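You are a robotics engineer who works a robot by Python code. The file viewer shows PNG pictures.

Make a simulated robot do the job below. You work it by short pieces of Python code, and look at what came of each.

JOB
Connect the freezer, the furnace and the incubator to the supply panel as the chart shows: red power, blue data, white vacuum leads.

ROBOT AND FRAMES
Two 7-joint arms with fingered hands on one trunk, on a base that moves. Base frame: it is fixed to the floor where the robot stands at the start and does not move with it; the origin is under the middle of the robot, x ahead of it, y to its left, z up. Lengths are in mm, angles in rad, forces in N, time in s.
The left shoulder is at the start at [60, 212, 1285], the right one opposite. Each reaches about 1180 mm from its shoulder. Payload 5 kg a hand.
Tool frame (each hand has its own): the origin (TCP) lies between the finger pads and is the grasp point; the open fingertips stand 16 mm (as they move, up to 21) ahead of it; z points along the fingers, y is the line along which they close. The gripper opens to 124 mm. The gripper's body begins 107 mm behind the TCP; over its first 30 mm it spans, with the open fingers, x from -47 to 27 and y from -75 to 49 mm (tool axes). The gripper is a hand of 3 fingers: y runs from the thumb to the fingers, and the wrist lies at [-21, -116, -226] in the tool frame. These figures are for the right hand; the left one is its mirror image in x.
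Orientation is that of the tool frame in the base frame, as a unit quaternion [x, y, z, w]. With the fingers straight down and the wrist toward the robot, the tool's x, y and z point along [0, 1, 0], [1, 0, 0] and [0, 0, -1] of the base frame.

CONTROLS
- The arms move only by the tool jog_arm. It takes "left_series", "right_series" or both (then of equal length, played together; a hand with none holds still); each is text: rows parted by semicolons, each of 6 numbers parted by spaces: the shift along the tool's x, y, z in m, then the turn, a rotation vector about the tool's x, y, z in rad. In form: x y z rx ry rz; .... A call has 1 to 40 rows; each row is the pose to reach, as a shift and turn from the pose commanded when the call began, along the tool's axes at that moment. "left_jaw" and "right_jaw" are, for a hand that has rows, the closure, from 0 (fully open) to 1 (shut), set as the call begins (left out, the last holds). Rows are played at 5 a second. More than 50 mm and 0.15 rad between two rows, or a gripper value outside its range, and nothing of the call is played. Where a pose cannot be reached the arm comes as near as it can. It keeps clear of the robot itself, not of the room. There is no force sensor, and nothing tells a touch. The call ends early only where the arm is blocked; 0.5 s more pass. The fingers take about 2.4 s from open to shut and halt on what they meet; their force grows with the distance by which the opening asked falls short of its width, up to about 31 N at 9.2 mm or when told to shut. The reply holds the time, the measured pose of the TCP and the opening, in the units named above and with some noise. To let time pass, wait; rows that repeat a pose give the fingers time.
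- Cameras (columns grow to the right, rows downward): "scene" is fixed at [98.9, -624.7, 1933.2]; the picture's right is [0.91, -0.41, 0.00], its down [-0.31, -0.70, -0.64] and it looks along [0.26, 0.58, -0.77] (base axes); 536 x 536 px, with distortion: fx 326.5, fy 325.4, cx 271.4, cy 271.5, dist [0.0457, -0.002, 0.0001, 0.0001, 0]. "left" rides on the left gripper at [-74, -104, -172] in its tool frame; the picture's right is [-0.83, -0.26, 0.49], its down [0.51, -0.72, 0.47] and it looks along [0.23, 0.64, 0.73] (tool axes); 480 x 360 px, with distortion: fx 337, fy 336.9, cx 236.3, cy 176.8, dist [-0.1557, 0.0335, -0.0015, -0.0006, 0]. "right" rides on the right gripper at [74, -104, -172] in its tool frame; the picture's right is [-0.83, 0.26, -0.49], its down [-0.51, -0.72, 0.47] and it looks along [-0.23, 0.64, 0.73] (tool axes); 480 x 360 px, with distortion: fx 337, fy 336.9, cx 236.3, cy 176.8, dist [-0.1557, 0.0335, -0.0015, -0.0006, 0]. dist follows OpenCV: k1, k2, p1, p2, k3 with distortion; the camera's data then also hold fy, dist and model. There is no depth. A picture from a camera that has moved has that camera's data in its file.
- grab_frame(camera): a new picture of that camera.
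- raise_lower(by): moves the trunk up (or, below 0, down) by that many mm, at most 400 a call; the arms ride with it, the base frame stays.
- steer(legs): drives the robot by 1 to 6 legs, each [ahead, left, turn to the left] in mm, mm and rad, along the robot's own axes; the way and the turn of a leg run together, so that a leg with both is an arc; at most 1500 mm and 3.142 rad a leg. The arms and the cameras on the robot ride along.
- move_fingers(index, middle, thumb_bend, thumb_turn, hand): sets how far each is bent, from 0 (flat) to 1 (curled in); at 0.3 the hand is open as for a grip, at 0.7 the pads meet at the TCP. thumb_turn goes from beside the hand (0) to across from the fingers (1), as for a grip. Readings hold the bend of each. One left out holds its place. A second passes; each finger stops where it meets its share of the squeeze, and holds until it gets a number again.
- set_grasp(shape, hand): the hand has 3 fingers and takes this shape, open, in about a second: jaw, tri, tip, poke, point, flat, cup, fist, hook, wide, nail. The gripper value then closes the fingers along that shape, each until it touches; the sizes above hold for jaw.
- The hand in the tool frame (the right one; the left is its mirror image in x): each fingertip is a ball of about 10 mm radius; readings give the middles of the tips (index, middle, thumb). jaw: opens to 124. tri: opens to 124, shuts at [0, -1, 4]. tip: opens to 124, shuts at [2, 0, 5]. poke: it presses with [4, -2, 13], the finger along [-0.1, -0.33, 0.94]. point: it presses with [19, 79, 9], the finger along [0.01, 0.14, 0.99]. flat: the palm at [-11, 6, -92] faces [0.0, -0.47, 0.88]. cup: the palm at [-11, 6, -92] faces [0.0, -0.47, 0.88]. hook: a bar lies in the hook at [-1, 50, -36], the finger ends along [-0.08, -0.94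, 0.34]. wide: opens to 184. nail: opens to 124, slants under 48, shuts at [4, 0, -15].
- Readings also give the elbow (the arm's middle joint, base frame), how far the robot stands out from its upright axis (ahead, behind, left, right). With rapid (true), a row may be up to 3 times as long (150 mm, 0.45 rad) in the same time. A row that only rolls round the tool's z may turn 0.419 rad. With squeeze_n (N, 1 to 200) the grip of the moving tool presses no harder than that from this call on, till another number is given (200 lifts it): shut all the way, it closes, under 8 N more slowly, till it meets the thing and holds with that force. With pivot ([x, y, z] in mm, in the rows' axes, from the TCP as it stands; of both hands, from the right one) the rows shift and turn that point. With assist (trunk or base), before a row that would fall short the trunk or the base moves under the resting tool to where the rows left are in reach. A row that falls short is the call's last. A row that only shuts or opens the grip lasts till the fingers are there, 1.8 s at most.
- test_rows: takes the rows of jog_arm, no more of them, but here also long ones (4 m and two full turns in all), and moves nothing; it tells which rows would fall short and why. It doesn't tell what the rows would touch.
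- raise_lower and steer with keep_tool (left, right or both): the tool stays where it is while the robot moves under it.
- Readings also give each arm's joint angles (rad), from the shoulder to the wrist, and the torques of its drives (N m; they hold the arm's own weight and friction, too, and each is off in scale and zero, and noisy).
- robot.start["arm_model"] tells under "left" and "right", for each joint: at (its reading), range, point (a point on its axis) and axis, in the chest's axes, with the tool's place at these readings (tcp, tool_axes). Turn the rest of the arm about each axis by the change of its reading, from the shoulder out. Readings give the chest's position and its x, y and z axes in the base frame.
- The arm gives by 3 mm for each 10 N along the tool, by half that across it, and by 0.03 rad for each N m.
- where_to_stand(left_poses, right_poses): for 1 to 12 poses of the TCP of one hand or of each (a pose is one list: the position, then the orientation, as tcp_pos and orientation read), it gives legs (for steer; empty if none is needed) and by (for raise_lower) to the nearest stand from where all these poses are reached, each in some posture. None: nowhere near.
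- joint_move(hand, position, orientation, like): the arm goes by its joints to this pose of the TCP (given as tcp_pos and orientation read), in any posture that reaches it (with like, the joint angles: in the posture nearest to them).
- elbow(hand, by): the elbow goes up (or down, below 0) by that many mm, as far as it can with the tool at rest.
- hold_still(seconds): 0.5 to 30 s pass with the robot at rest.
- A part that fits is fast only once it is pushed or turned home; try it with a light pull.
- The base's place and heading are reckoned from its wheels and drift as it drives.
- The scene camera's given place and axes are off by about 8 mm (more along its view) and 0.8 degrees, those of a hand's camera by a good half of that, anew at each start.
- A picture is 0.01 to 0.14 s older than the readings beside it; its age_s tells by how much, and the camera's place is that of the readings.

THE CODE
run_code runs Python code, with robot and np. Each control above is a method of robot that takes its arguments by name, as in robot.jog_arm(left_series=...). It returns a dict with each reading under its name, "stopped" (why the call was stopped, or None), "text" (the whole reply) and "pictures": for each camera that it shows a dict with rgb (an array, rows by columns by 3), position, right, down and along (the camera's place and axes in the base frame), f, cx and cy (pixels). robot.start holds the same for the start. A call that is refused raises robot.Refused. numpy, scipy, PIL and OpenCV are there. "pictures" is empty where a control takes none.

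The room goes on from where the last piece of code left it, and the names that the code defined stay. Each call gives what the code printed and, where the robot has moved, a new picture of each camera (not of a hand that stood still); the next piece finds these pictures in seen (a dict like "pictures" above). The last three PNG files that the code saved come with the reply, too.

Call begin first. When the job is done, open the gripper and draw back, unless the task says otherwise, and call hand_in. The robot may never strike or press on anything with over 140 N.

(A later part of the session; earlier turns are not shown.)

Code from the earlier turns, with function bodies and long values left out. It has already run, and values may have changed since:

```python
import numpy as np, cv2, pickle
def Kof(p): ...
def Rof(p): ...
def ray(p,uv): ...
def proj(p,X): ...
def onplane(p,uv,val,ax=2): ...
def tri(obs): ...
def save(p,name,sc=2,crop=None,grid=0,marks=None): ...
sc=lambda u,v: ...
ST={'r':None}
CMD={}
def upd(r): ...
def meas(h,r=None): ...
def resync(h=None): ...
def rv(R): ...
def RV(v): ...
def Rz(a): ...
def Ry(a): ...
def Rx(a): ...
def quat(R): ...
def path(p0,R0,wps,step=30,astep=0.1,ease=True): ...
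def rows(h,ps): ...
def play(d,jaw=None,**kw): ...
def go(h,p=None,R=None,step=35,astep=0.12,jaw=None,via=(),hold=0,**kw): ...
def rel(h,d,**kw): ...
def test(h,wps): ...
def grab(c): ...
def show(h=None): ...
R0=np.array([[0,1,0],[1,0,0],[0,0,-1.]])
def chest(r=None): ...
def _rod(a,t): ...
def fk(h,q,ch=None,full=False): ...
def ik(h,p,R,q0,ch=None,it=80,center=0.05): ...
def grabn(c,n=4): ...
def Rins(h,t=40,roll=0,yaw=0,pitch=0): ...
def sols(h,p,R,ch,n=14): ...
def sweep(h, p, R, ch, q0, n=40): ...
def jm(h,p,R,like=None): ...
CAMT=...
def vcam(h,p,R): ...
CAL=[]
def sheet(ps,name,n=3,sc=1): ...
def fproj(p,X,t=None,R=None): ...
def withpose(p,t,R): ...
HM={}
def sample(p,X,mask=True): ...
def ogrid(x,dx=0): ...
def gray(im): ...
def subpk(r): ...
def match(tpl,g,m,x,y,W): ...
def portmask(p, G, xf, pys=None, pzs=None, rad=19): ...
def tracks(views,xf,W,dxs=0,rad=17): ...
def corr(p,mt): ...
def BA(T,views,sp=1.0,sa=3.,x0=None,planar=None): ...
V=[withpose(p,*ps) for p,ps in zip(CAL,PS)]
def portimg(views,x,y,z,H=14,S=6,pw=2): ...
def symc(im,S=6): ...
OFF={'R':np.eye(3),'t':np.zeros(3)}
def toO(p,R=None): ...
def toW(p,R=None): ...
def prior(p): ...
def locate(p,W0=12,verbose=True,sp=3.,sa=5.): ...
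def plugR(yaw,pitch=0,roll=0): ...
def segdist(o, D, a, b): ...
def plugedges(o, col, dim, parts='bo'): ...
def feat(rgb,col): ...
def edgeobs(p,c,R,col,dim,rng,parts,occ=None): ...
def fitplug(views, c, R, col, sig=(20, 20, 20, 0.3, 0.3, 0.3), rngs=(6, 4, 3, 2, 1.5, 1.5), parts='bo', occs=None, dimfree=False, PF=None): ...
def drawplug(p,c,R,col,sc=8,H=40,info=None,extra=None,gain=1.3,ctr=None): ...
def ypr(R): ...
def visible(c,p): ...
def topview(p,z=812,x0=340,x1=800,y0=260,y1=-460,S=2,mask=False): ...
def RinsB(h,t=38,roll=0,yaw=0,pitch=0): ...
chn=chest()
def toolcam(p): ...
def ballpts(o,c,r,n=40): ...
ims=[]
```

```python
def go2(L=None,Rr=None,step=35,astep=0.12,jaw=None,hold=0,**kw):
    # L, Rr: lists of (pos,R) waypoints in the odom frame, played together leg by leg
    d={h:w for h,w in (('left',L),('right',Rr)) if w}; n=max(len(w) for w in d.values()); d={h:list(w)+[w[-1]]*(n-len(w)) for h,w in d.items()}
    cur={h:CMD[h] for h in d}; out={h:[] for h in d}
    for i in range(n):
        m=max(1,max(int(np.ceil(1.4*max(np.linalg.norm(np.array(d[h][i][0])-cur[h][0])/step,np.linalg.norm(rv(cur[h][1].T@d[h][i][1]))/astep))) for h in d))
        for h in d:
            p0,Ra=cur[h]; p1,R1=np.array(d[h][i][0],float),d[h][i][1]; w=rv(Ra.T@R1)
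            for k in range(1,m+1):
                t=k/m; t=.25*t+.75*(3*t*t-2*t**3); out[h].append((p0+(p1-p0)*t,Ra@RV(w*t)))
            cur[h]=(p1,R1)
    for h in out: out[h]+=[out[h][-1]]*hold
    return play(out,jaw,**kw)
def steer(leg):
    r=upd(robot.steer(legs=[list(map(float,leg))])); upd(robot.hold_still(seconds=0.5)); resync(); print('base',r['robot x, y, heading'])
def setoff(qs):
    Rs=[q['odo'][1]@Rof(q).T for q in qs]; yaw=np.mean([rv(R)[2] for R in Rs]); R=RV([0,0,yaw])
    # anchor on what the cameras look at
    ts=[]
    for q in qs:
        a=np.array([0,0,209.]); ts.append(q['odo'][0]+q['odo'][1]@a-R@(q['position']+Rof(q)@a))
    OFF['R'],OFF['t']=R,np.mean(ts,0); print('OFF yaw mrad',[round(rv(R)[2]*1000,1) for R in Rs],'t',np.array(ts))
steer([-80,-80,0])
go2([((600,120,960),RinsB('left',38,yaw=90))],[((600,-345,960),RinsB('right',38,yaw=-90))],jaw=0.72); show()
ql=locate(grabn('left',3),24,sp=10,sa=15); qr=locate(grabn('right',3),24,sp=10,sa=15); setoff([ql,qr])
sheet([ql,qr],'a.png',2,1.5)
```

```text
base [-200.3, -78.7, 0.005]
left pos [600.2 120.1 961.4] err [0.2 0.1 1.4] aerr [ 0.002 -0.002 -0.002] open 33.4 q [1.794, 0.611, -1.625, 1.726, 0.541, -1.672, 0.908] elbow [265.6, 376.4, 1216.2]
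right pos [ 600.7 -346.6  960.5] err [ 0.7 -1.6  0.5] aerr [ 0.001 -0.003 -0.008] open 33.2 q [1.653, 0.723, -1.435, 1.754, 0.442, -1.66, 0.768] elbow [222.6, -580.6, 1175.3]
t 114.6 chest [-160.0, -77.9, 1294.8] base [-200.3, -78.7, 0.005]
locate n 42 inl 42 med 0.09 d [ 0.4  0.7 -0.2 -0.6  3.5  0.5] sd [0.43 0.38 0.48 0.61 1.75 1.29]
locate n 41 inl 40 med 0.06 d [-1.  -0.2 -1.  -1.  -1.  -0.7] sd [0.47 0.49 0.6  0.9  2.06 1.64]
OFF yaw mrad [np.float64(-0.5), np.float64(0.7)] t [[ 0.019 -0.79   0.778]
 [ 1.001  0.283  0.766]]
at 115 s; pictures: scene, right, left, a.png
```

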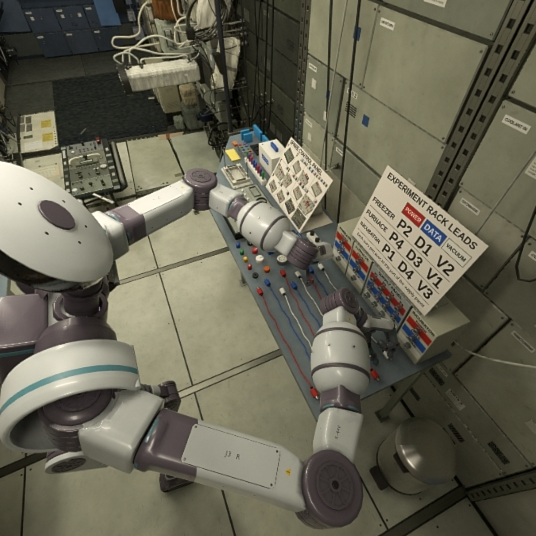

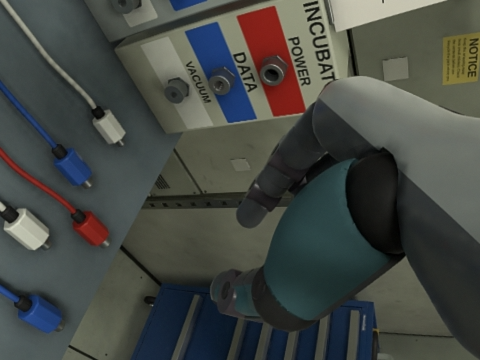

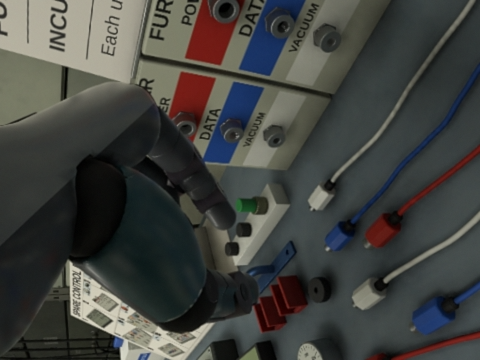

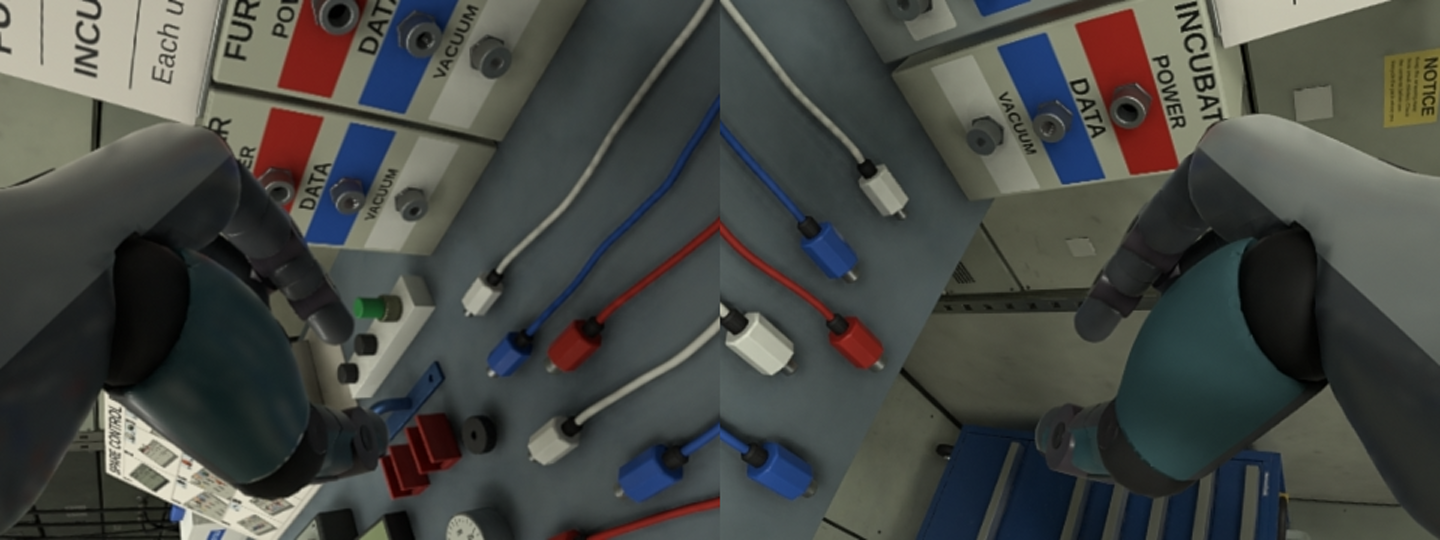

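```python
OFF['t'][2]=0
TILT=38
PC={'right':np.array([0.8,-1.0,4.5]),'left':np.array([-1.0,-0.8,4.2])}
def grasp_pose(h,c,yaw,dz=0,t=None,back=0,pitch=0):
    R=RinsB(h,t or TILT,yaw=yaw,pitch=pitch); a=Rz(yaw)[:,0]
    return toO(np.array(c,float)-back*a+[0,0,dz]-R@PC[h],R)
def shot(h,n=3,loc=True,**kw):
    p=grabn(h,n); return locate(p,verbose=False,**kw) if loc else prior(p)
cl=np.array([610,118,812.]); cr_=np.array([611,-347,812.])
go2([grasp_pose('left',cl,90,50)],[grasp_pose('right',cr_,-90,50)],jaw=0.76,hold=2); show()
ql2=shot('left'); qr2=shot('right'); print(ql2['nloc'],qr2['nloc'])
ims=[];EST={}
for h,vs,c,yaw in [('left',[ql,ql2],cl,90),('right',[qr,qr2],cr_,-90)]:
    c,R,inf=fitplug(vs,c,plugR(yaw),'r',sig=(10,10,10,.05,.05,.3),occs=[HM[h]]*2); print(h,c,ypr(R),inf['n'],inf['N'],inf['med'],inf['sd']); EST[h]=(c,R)
    ims+=[drawplug(p,c,R,'r',6,45,inf) for p in vs]
sheet(ims,'a.png',2)
```

```text
left pos [610.2 115.5 866.1] err [-1.101 -0.498  0.175] aerr [-0.    -0.002 -0.002] open 31.5 q [1.689, 0.562, -1.667, 1.609, 0.452, -1.576, 0.962] elbow [265.3, 359.4, 1168.0]
right pos [ 613.1 -345.2  866.5] err [ 0.562 -0.136  0.461] aerr [ 0.004 -0.002 -0.005] open 29.3 q [1.571, 0.679, -1.496, 1.637, 0.363, -1.545, 0.836] elbow [226.2, -564.3, 1135.9]
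t 116.2 chest [-160.0, -77.8, 1294.4] base [-200.4, -78.7, 0.005]
20 30
left [611.266 120.527 809.4  ] [89.4 -1.4  2.1] 158 193 0.22 [0.161 0.276 0.255 0.01  0.01  0.007]
right [ 611.361 -346.88   809.645] [-87.3  -5.1  -3.5] 152 207 0.34 [0.173 0.273 0.271 0.011 0.014 0.01 ]
at 116 s; pictures: scene, right, left, a.png
```

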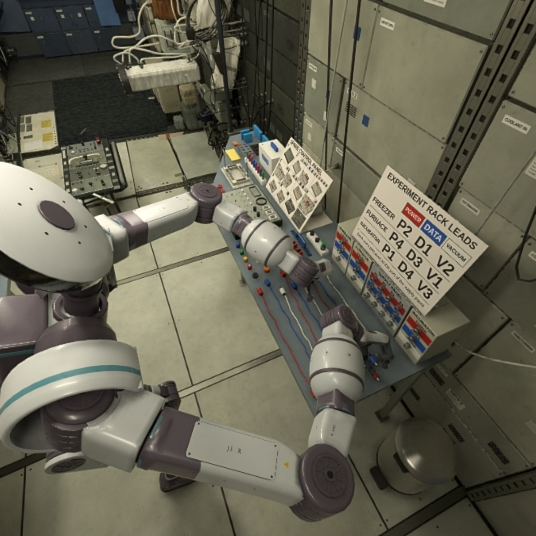

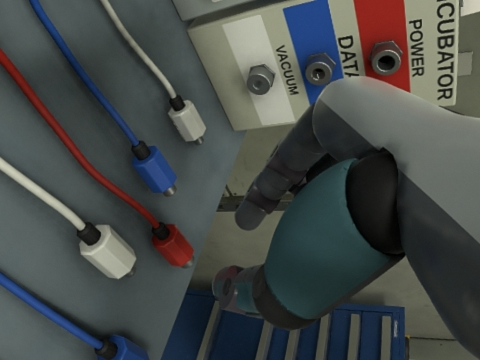

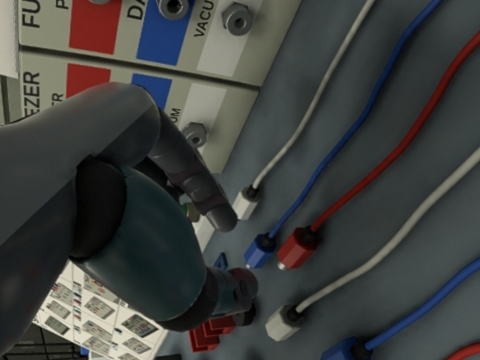

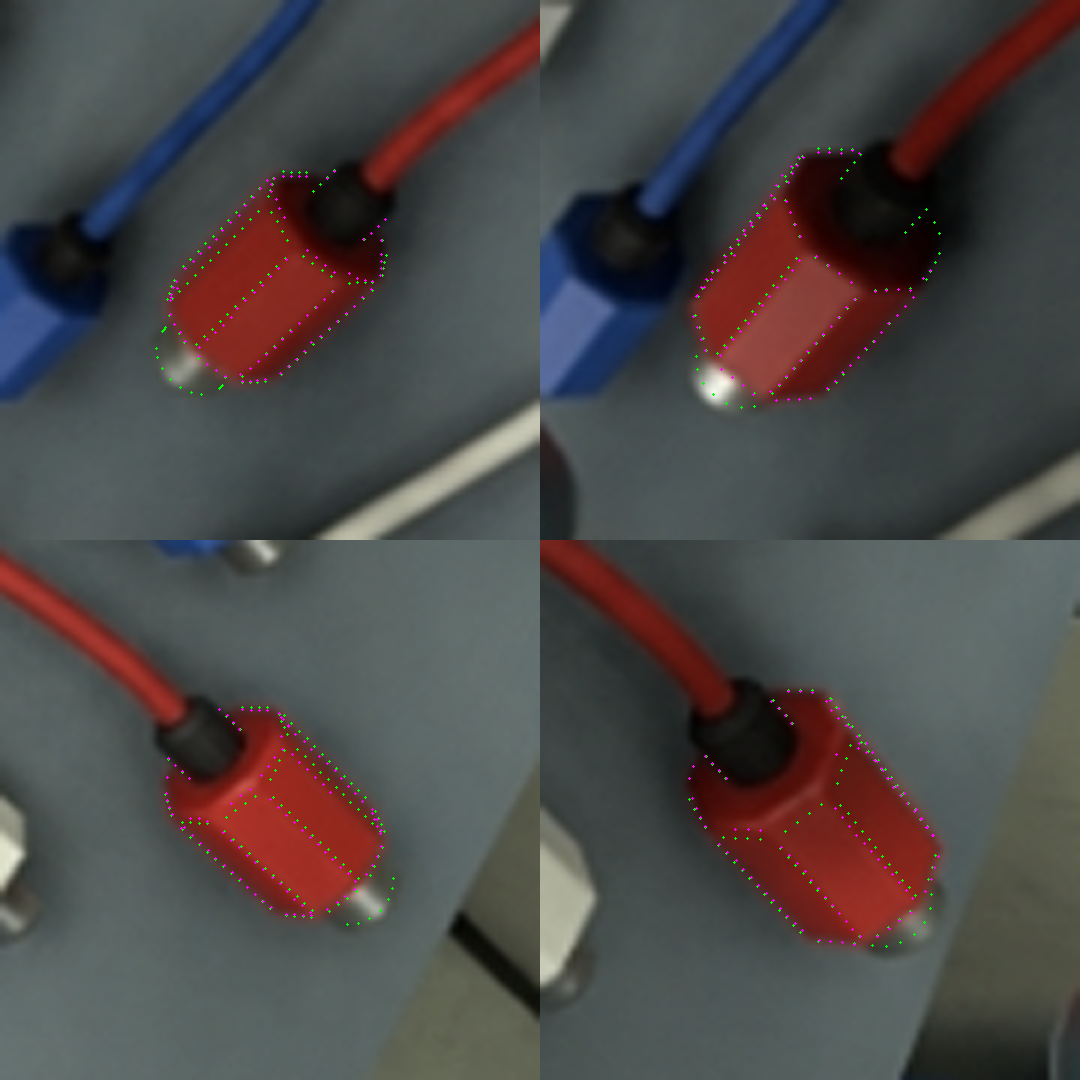

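```python
ZT=800.; ZG=811.5
cl=np.array([611.3,120.5,ZG]); cr_=np.array([611.3,-346.9,ZG])
go2([grasp_pose('left',cl,90,15),grasp_pose('left',cl,90,0)],[grasp_pose('right',cr_,-90,15),grasp_pose('right',cr_,-90,0)],step=12,hold=2); show()
a=shot('left'); b=shot('right')
def tipsW(q):
    h=q['cam']; t,Rc=CAMT[h+'_cal']; R=Rof(q)@Rc.T; p=q['position']-R@t; return p+np.array(q['rd'][h+'_fingertips'])@R.T
print(a['nloc'],b['nloc']); print(tipsW(a)); print(tipsW(b))
sheet([drawplug(a,cl,None,'r',5,60),drawplug(b,cr_,None,'r',5,60)],'a.png',2)
```

```text
left pos [613.5 118.9 819. ] err [0.9   0.402 3.575] aerr [ 0.001 -0.007 -0.001] open 29.2 q [1.635, 0.538, -1.691, 1.545, 0.405, -1.522, 0.995] elbow [260.4, 348.4, 1143.1]
right pos [ 613.1 -344.6  817.5] err [0.262 0.364 1.961] aerr [-0.001 -0.004 -0.006] open 29.3 q [1.52, 0.651, -1.524, 1.573, 0.318, -1.487, 0.874] elbow [221.9, -551.7, 1116.9]
t 118.1 chest [-160.6, -78.7, 1294.6] base [-200.4, -78.7, 0.005]
10 10
[[636.175 120.567 813.67 ]
 [607.366  93.631 870.58 ]
 [585.662 119.957 815.323]]
[[ 638.462 -347.566  813.454]
 [ 609.551 -320.635  871.013]
 [ 588.759 -346.91   815.19 ]]
at 118 s; pictures: scene, right, left, a.png
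```

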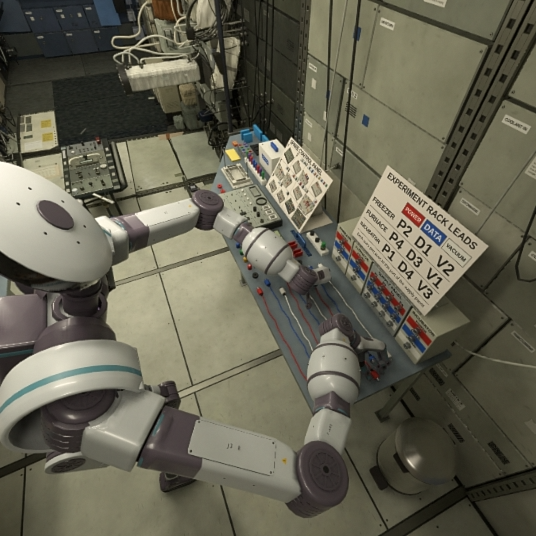

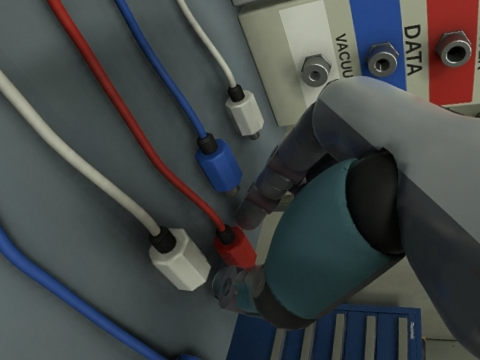

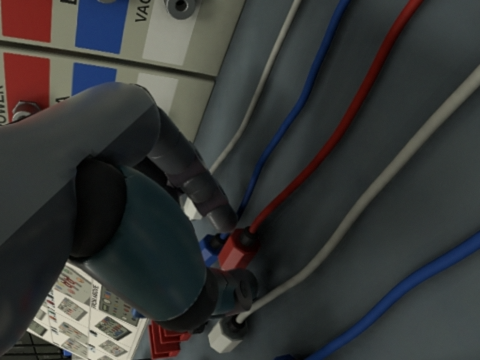

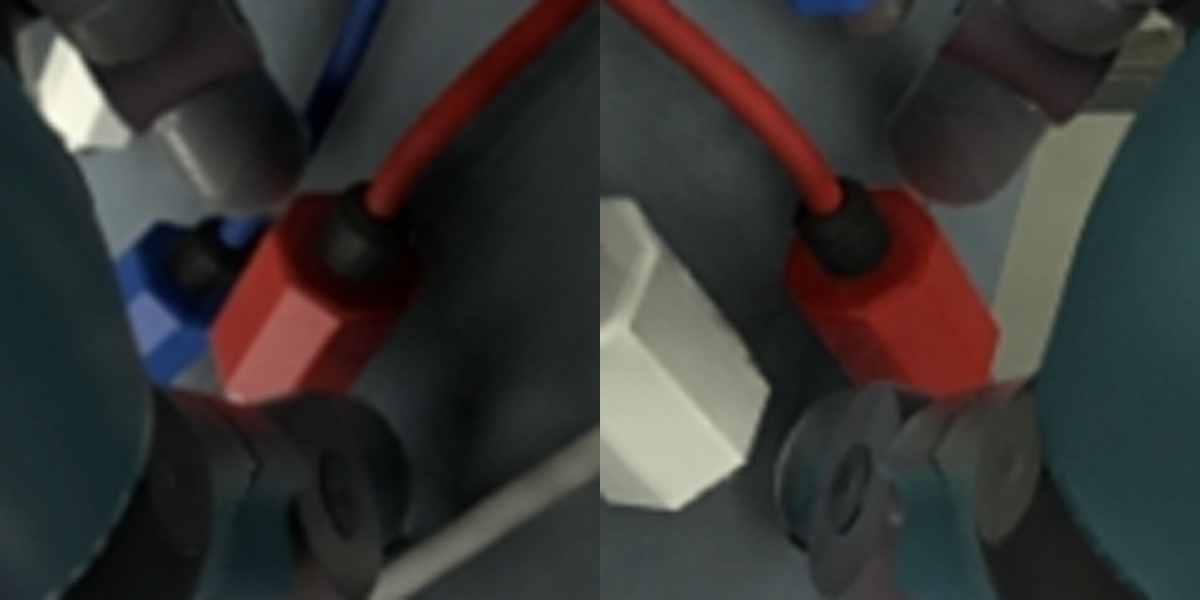

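```python
for dz in [1.5,3,4.5,6]:
    go2([grasp_pose('left',cl,90,dz)],[grasp_pose('right',cr_,-90,dz)],hold=3)
    a=shot('left',2); b=shot('right',2); r=ST['r']
    print(dz,'L',r['left_tcp_pos'][2],tipsW(a)[[0,2],2],r['left_fingertips'][0],r['left_fingertips'][2],r['left_joint torques'][:4],'\n    R',r['right_tcp_pos'][2],tipsW(b)[[0,2],2],r['right_fingertips'][0],r['right_fingertips'][2],r['right_joint torques'][:4])
```

```text
1.5 L 819.2 [813.896 815.599] [-1.0, 24.2, 4.8] [-0.4, -26.3, 2.8] [39.36, 2.22, 15.17, 4.23] 
    R 817.6 [812.508 815.142] [1.5, 24.1, 5.4] [0.1, -25.0, 3.0] [41.02, 6.61, 14.35, 4.79]
3 L 819.0 [814.046 816.333] [-1.2, 24.9, 5.2] [-0.4, -26.3, 2.8] [41.46, 2.48, 15.66, 3.63] 
    R 818.4 [814.817 817.461] [1.5, 24.1, 5.4] [0.1, -25.0, 3.0] [40.13, 7.46, 13.2, 4.87]
4.5 L 820.5 [815.368 817.685] [-1.2, 24.9, 5.2] [-0.4, -26.3, 2.8] [40.59, 3.54, 16.48, 4.06] 
    R 820.8 [816.04 818.7 ] [1.5, 24.1, 5.4] [0.1, -25.0, 3.0] [40.38, 7.91, 14.03, 4.9]
6 L 822.7 [817.061 819.718] [-1.9, 24.3, 5.0] [-0.4, -26.3, 2.8] [41.42, 3.35, 16.34, 3.36] 
    R 822.0 [817.116 819.759] [1.5, 24.1, 5.4] [0.1, -25.0, 3.0] [41.11, 7.0, 14.21, 4.59]
at 122 s; pictures: scene, right, left
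```

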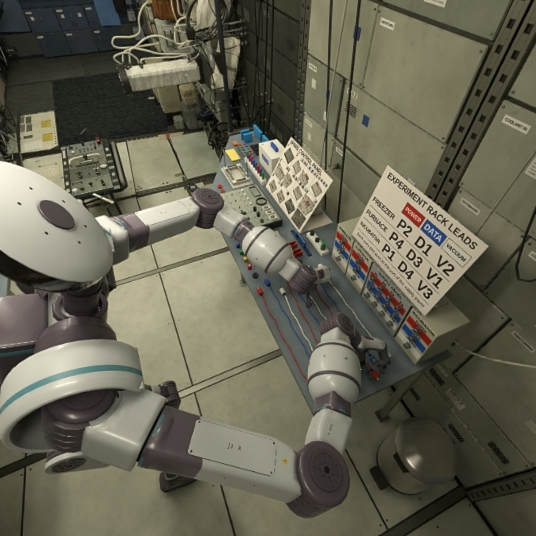

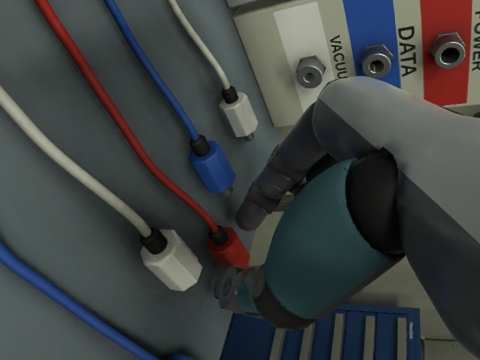

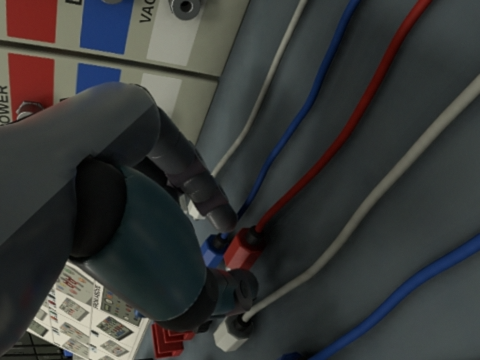

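```python
# cable centre line of W1 near given y, by rays
def cablex(p,y,z,x0,col):
    xs=x0+np.arange(-15,15,.25); G=np.stack(np.broadcast_arrays(xs[None,:],y+np.arange(-4,5)[:,None],z+0*xs[None,:]),-1).astype(float); im,m=sample(p,G)
    if not m.all(): return None
    f=feat(im,col).mean(0); f=f-np.median(f); k=f>f.max()*.4; return xs[k].mean(),k.sum()*.25
for y,x0,col in [(60,682,'w'),(-20,685,'w'),(-120,686,'w'),(-220,686,'w'),(0,636,'b'),(-150,640,'b'),(-250,638,'b')]:
    A=[];b=[];ws=[]
    for p in V+[ql,qr,ql2,qr2]:
        k=cablex(p,y,804.,x0,col)
        if k: d=np.array([k[0],y,804.])-p['position']; A.append([1,-d[0]/d[2]]); b.append(k[0]); ws.append(k[1]*abs(d[2])/np.hypot(d[0],d[2]))
    A=np.array(A); c=np.linalg.lstsq(A,b,rcond=None)[0]; print(y,col,len(b),'x',c[0].round(1),'z',(804+c[1]).round(1),'res',np.std(A@c-b).round(2),'slopes',A[:,1].min().round(2),A[:,1].max().round(2),'width',np.median(ws).round(1))
```

```text
60 w 7 x 684.5 z 804.1 res 0.09 slopes 0.11 1.18 width 3.6
-20 w 7 x 687.6 z 804.9 res 0.14 slopes 0.45 1.21 width 3.6
-120 w 6 x 688.2 z 804.6 res 0.11 slopes 0.45 0.73 width 3.7
-220 w 7 x 690.5 z 805.1 res 0.07 slopes 0.48 1.2 width 3.6
0 b 7 x 642.8 z 804.9 res 0.09 slopes 0.34 0.91 width 4.9
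-150 b 5 x 645.0 z 804.6 res 0.06 slopes 0.35 0.45 width 5.0
-250 b 6 x 639.0 z 809.8 res 0.06 slopes 0.35 0.89 width 4.8
at 122 s; pictures: none, as the robot has not moved
```

```python
ZT=802.3; ZC=812.2; ZG=813.3
cl[2]=cr_[2]=ZG
go2([grasp_pose('left',cl,90,0)],[grasp_pose('right',cr_,-90,0)],hold=2)
go2([CMD['left']],[CMD['right']],jaw=1.0,hold=6)
def fing():
    r=ST['r']
    for h in ['left','right']: print(h,'open',r[h+'_opening'],r[h+'_fingertips'][0],r[h+'_fingertips'][2],r[h+'_bend'])
fing(); a=shot('left'); b=shot('right')
go2([grasp_pose('left',cl,90,40)],[grasp_pose('right',cr_,-90,40)],step=12,hold=2); fing(); show()
a2=shot('left'); b2=shot('right')
sheet([drawplug(toolcam(p),np.array([0,0,4.]),None,'r',6,45,gain=1.6) for p in (a,b,a2,b2)],'a.png',2)
```

```text
left open 11.1 [-2.6, 17.1, 5.6] [2.0, -13.5, 2.2] [0.64, 1.0, 0.65, 1.0]
right open 13.3 [2.6, 14.1, 5.4] [-0.9, -18.1, 3.0] [0.66, 0.99, 0.64, 1.0]
left open 9.1 [-1.6, 15.2, 5.7] [1.7, -16.5, 3.3] [0.65, 1.0, 0.65, 1.0]
right open 13.2 [2.6, 14.1, 5.4] [0.1, -18.6, 2.0] [0.66, 1.0, 0.64, 1.0]
left pos [612.6 118.8 858.7] err [-0.     0.302  1.475] aerr [ 0.001 -0.003 -0.005] open 9.1 q [1.689, 0.56, -1.682, 1.599, 0.45, -1.56, 0.972] elbow [263.6, 358.0, 1166.9]
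right pos [ 613.  -345.3  855.9] err [ 0.162 -0.336 -1.439] aerr [ 0.004 -0.002 -0.005] open 13.2 q [1.562, 0.674, -1.504, 1.625, 0.356, -1.532, 0.845] elbow [223.6, -562.4, 1132.2]
t 126.6 chest [-159.0, -79.4, 1294.4] base [-200.4, -78.7, 0.005]
at 127 s; pictures: scene, right, left, a.png
```

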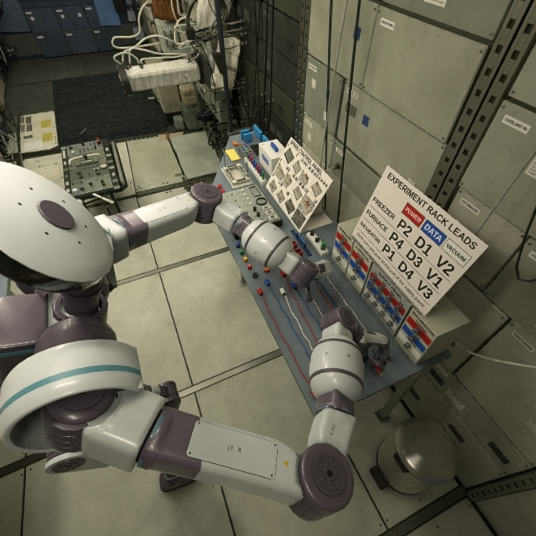

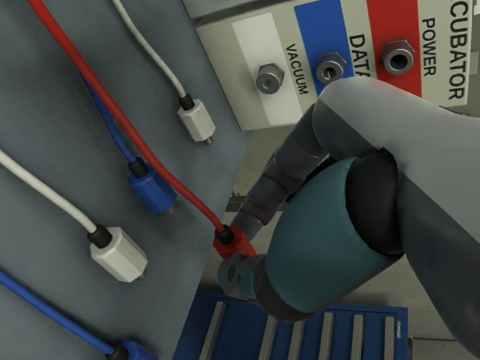

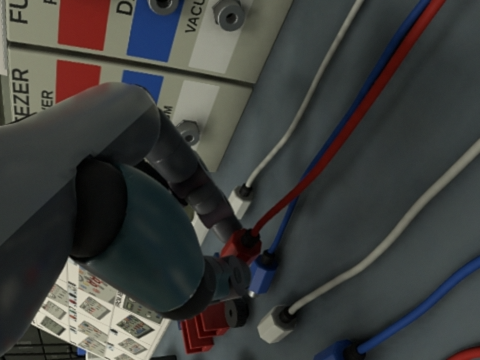

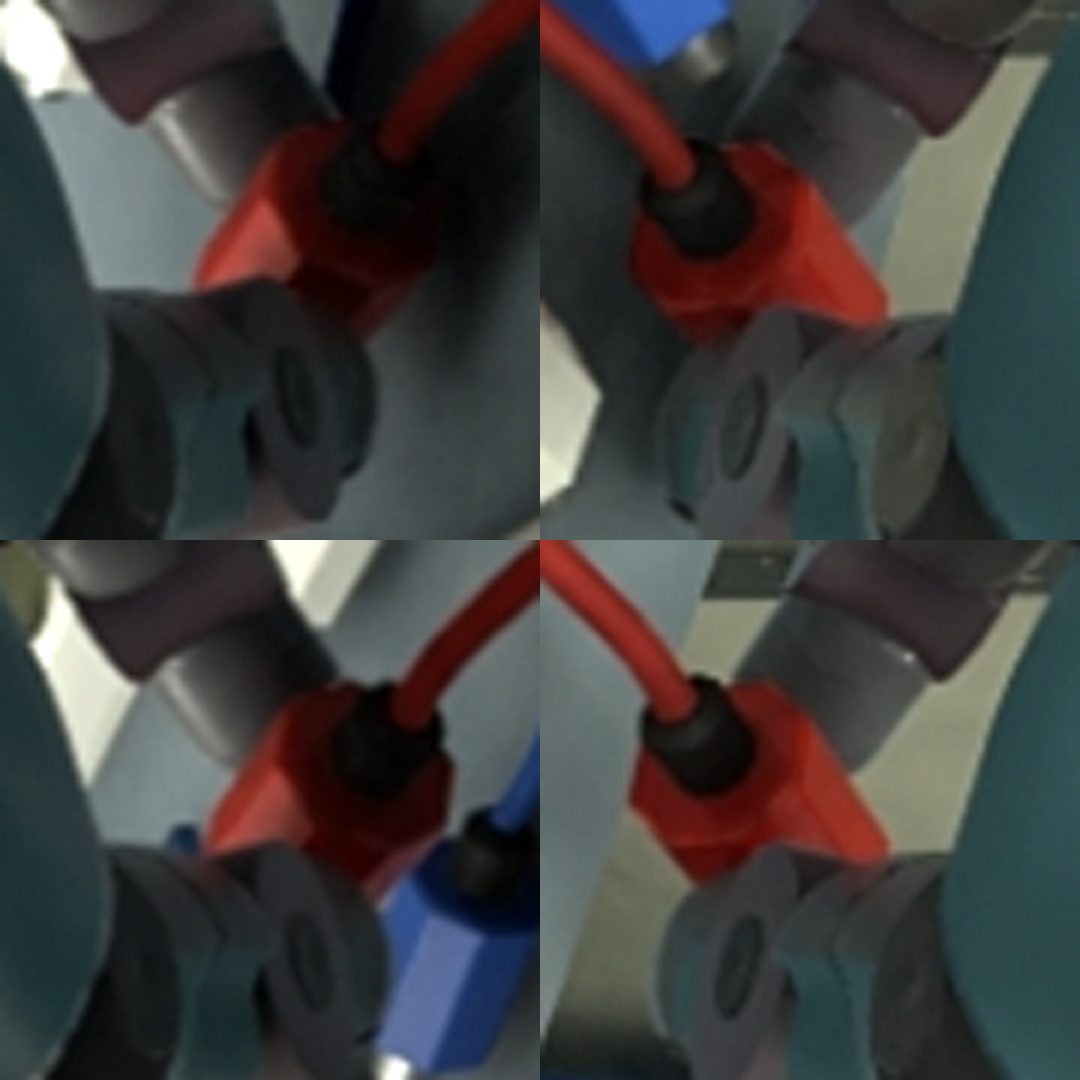

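```python
go2([grasp_pose('left',(605,105,920),90),grasp_pose('left',(600,50,1030),45),grasp_pose('left',(620,20,1050),0)],
    [grasp_pose('right',(605,-330,920),-90),grasp_pose('right',(600,-260,1030),-45),grasp_pose('right',(620,-200,1050),0)],step=25,astep=.1,hold=4); fing(); show()
a3=shot('left'); b3=shot('right'); sc=grabn('scene',3)
sheet([drawplug(toolcam(p),np.array([0,0,4.]),None,'r',6,45,gain=1.6) for p in (a3,b3)],'a.png',2); save(sc,'b.png',4,(200,190,460,450))
```

```text
left open 0.0 [-2.7, 7.9, 6.4] [-0.1, -11.1, 4.4] [0.67, 0.93, 0.7, 1.0]
right open 13.2 [2.6, 14.1, 5.4] [0.1, -18.6, 2.0] [0.66, 1.0, 0.64, 1.0]
left pos [ 618.9   18.5 1055.6] err [ 0.189 -0.496  1.675] aerr [-0.001 -0.005 -0.003] open 0.0 q [2.018, 0.836, -1.733, 1.766, 1.522, -0.552, -0.84] elbow [205.8, 463.8, 1301.9]
right pos [ 619.3 -200.1 1054.2] err [ 0.914 -0.896  0.161] aerr [-0.002 -0.003 -0.007] open 13.2 q [1.854, 0.878, -1.515, 1.77, 1.477, -0.665, -0.894] elbow [191.3, -634.1, 1254.9]
t 133.1 chest [-160.1, -79.4, 1296.3] base [-200.4, -78.7, 0.005]
at 134 s; pictures: scene, right, left, a.png, b.png
```

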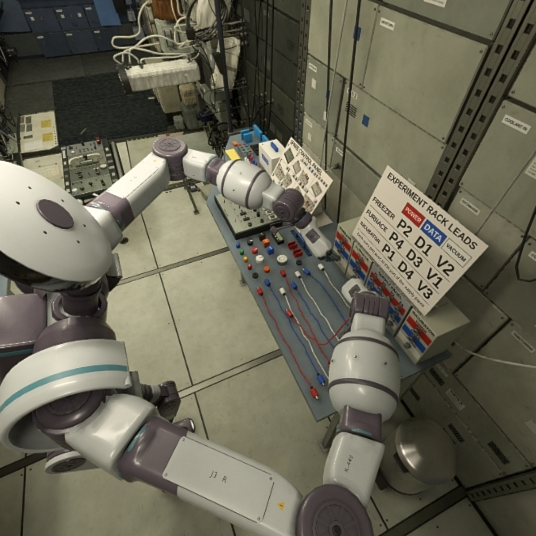

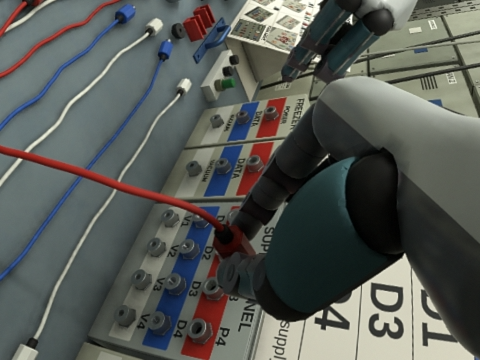

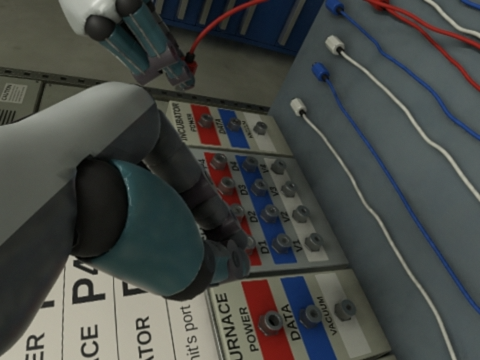

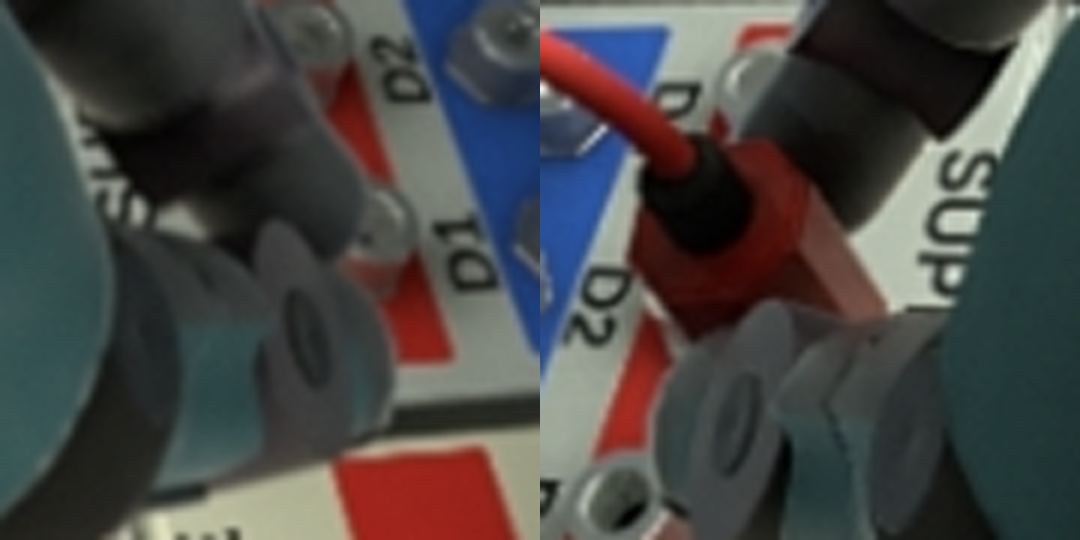

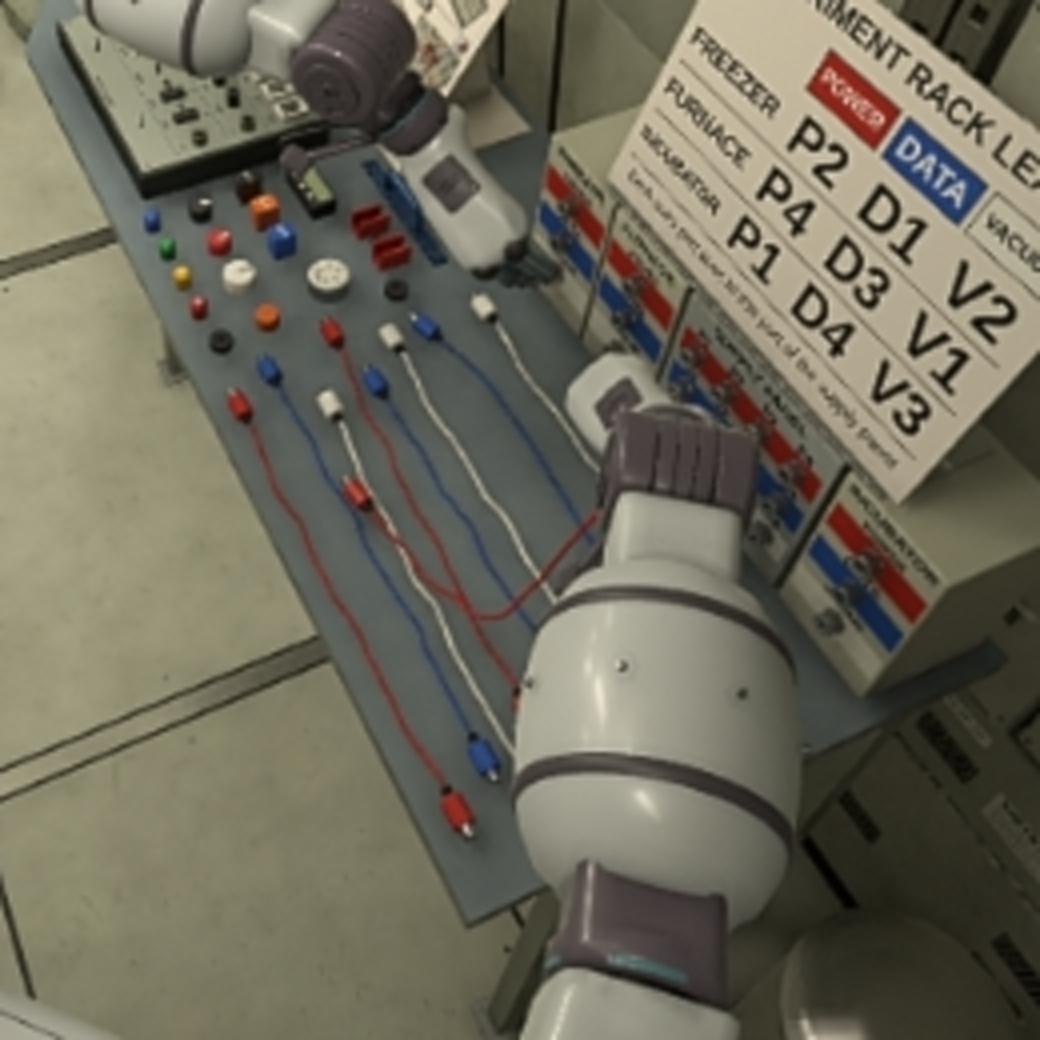

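```python
pl=np.array([640,-50,1030.]); Rl=Rz(-62)@Ry(-40)@R0
pr,Rr=grasp_pose('right',(560,-200,1000),15)
c=vcam('left',pl,Rl); print(c['position'],proj(c,[pr]),np.linalg.norm(c['position']-pr)); print(pl+Rl@[0,60,-20],pl+Rl@[21,-116,-226], pr+Rr@[0,55,-60])
print(test('left',[(pl,Rl)])[:100],test('right',[(pr,Rr)])[:100])
```

```text
[ 485.355   83.221 1094.91 ] [402.358 140.148] 306.0433671036128
[ 655.543  -79.232 1083.888] [ 548.624  166.584 1128.563] [ 508.281 -156.235 1051.319]
every row is in reach
left fingertips at the last pose, as now bent (base frame): [[640.0, -58.0, 10 every row is in reach
right fingertips at the last pose, as now bent (base frame): [[555.0, -186.0,
at 136 s; pictures: scene
```

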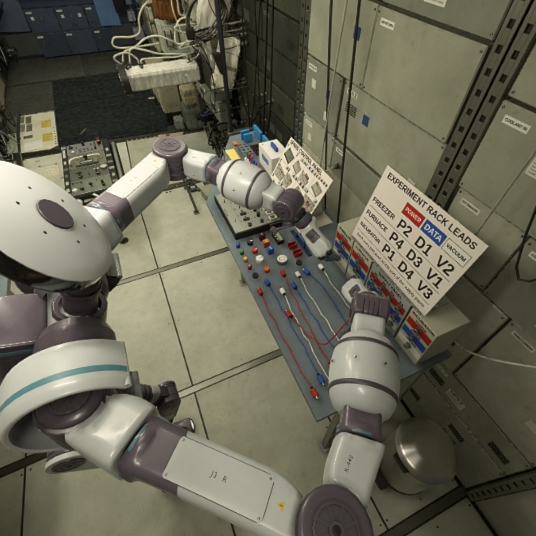

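```python
pr,Rr=grasp_pose('right',(550,-200,1000),30)
go2([(pl,Rl)],[(pr,Rr)],step=25,astep=.1,hold=3); fing()
a4=shot('left',6); b4=shot('right',6); print(a4['nloc'],b4['nloc'])
tp=tipsW(b4); print(tp)
sheet([drawplug(a4,tp[0],None,'r',9,35,gain=2,extra=np.vstack([ballpts(a4['position'],tp[0],10),ballpts(a4['position'],tp[2],10)])),drawplug(b4,(tp[0]+tp[2])/2,None,'r',9,35,gain=1.6,extra=np.vstack([ballpts(b4['position'],tp[0],10),ballpts(b4['position'],tp[2],10)]))],'a.png',2)
```

```text
left open 0.0 [-3.4, 4.8, 5.3] [2.7, -10.4, 3.6] [0.68, 0.93, 0.7, 1.0]
right open 13.0 [3.9, 14.2, 4.9] [0.7, -18.0, 3.1] [0.66, 1.0, 0.64, 1.0]
39 11
[[ 541.963 -187.644  998.966]
 [ 521.523 -219.575 1069.109]
 [ 559.297 -214.834 1002.215]]
at 142 s; pictures: scene, right, left, a.png
```

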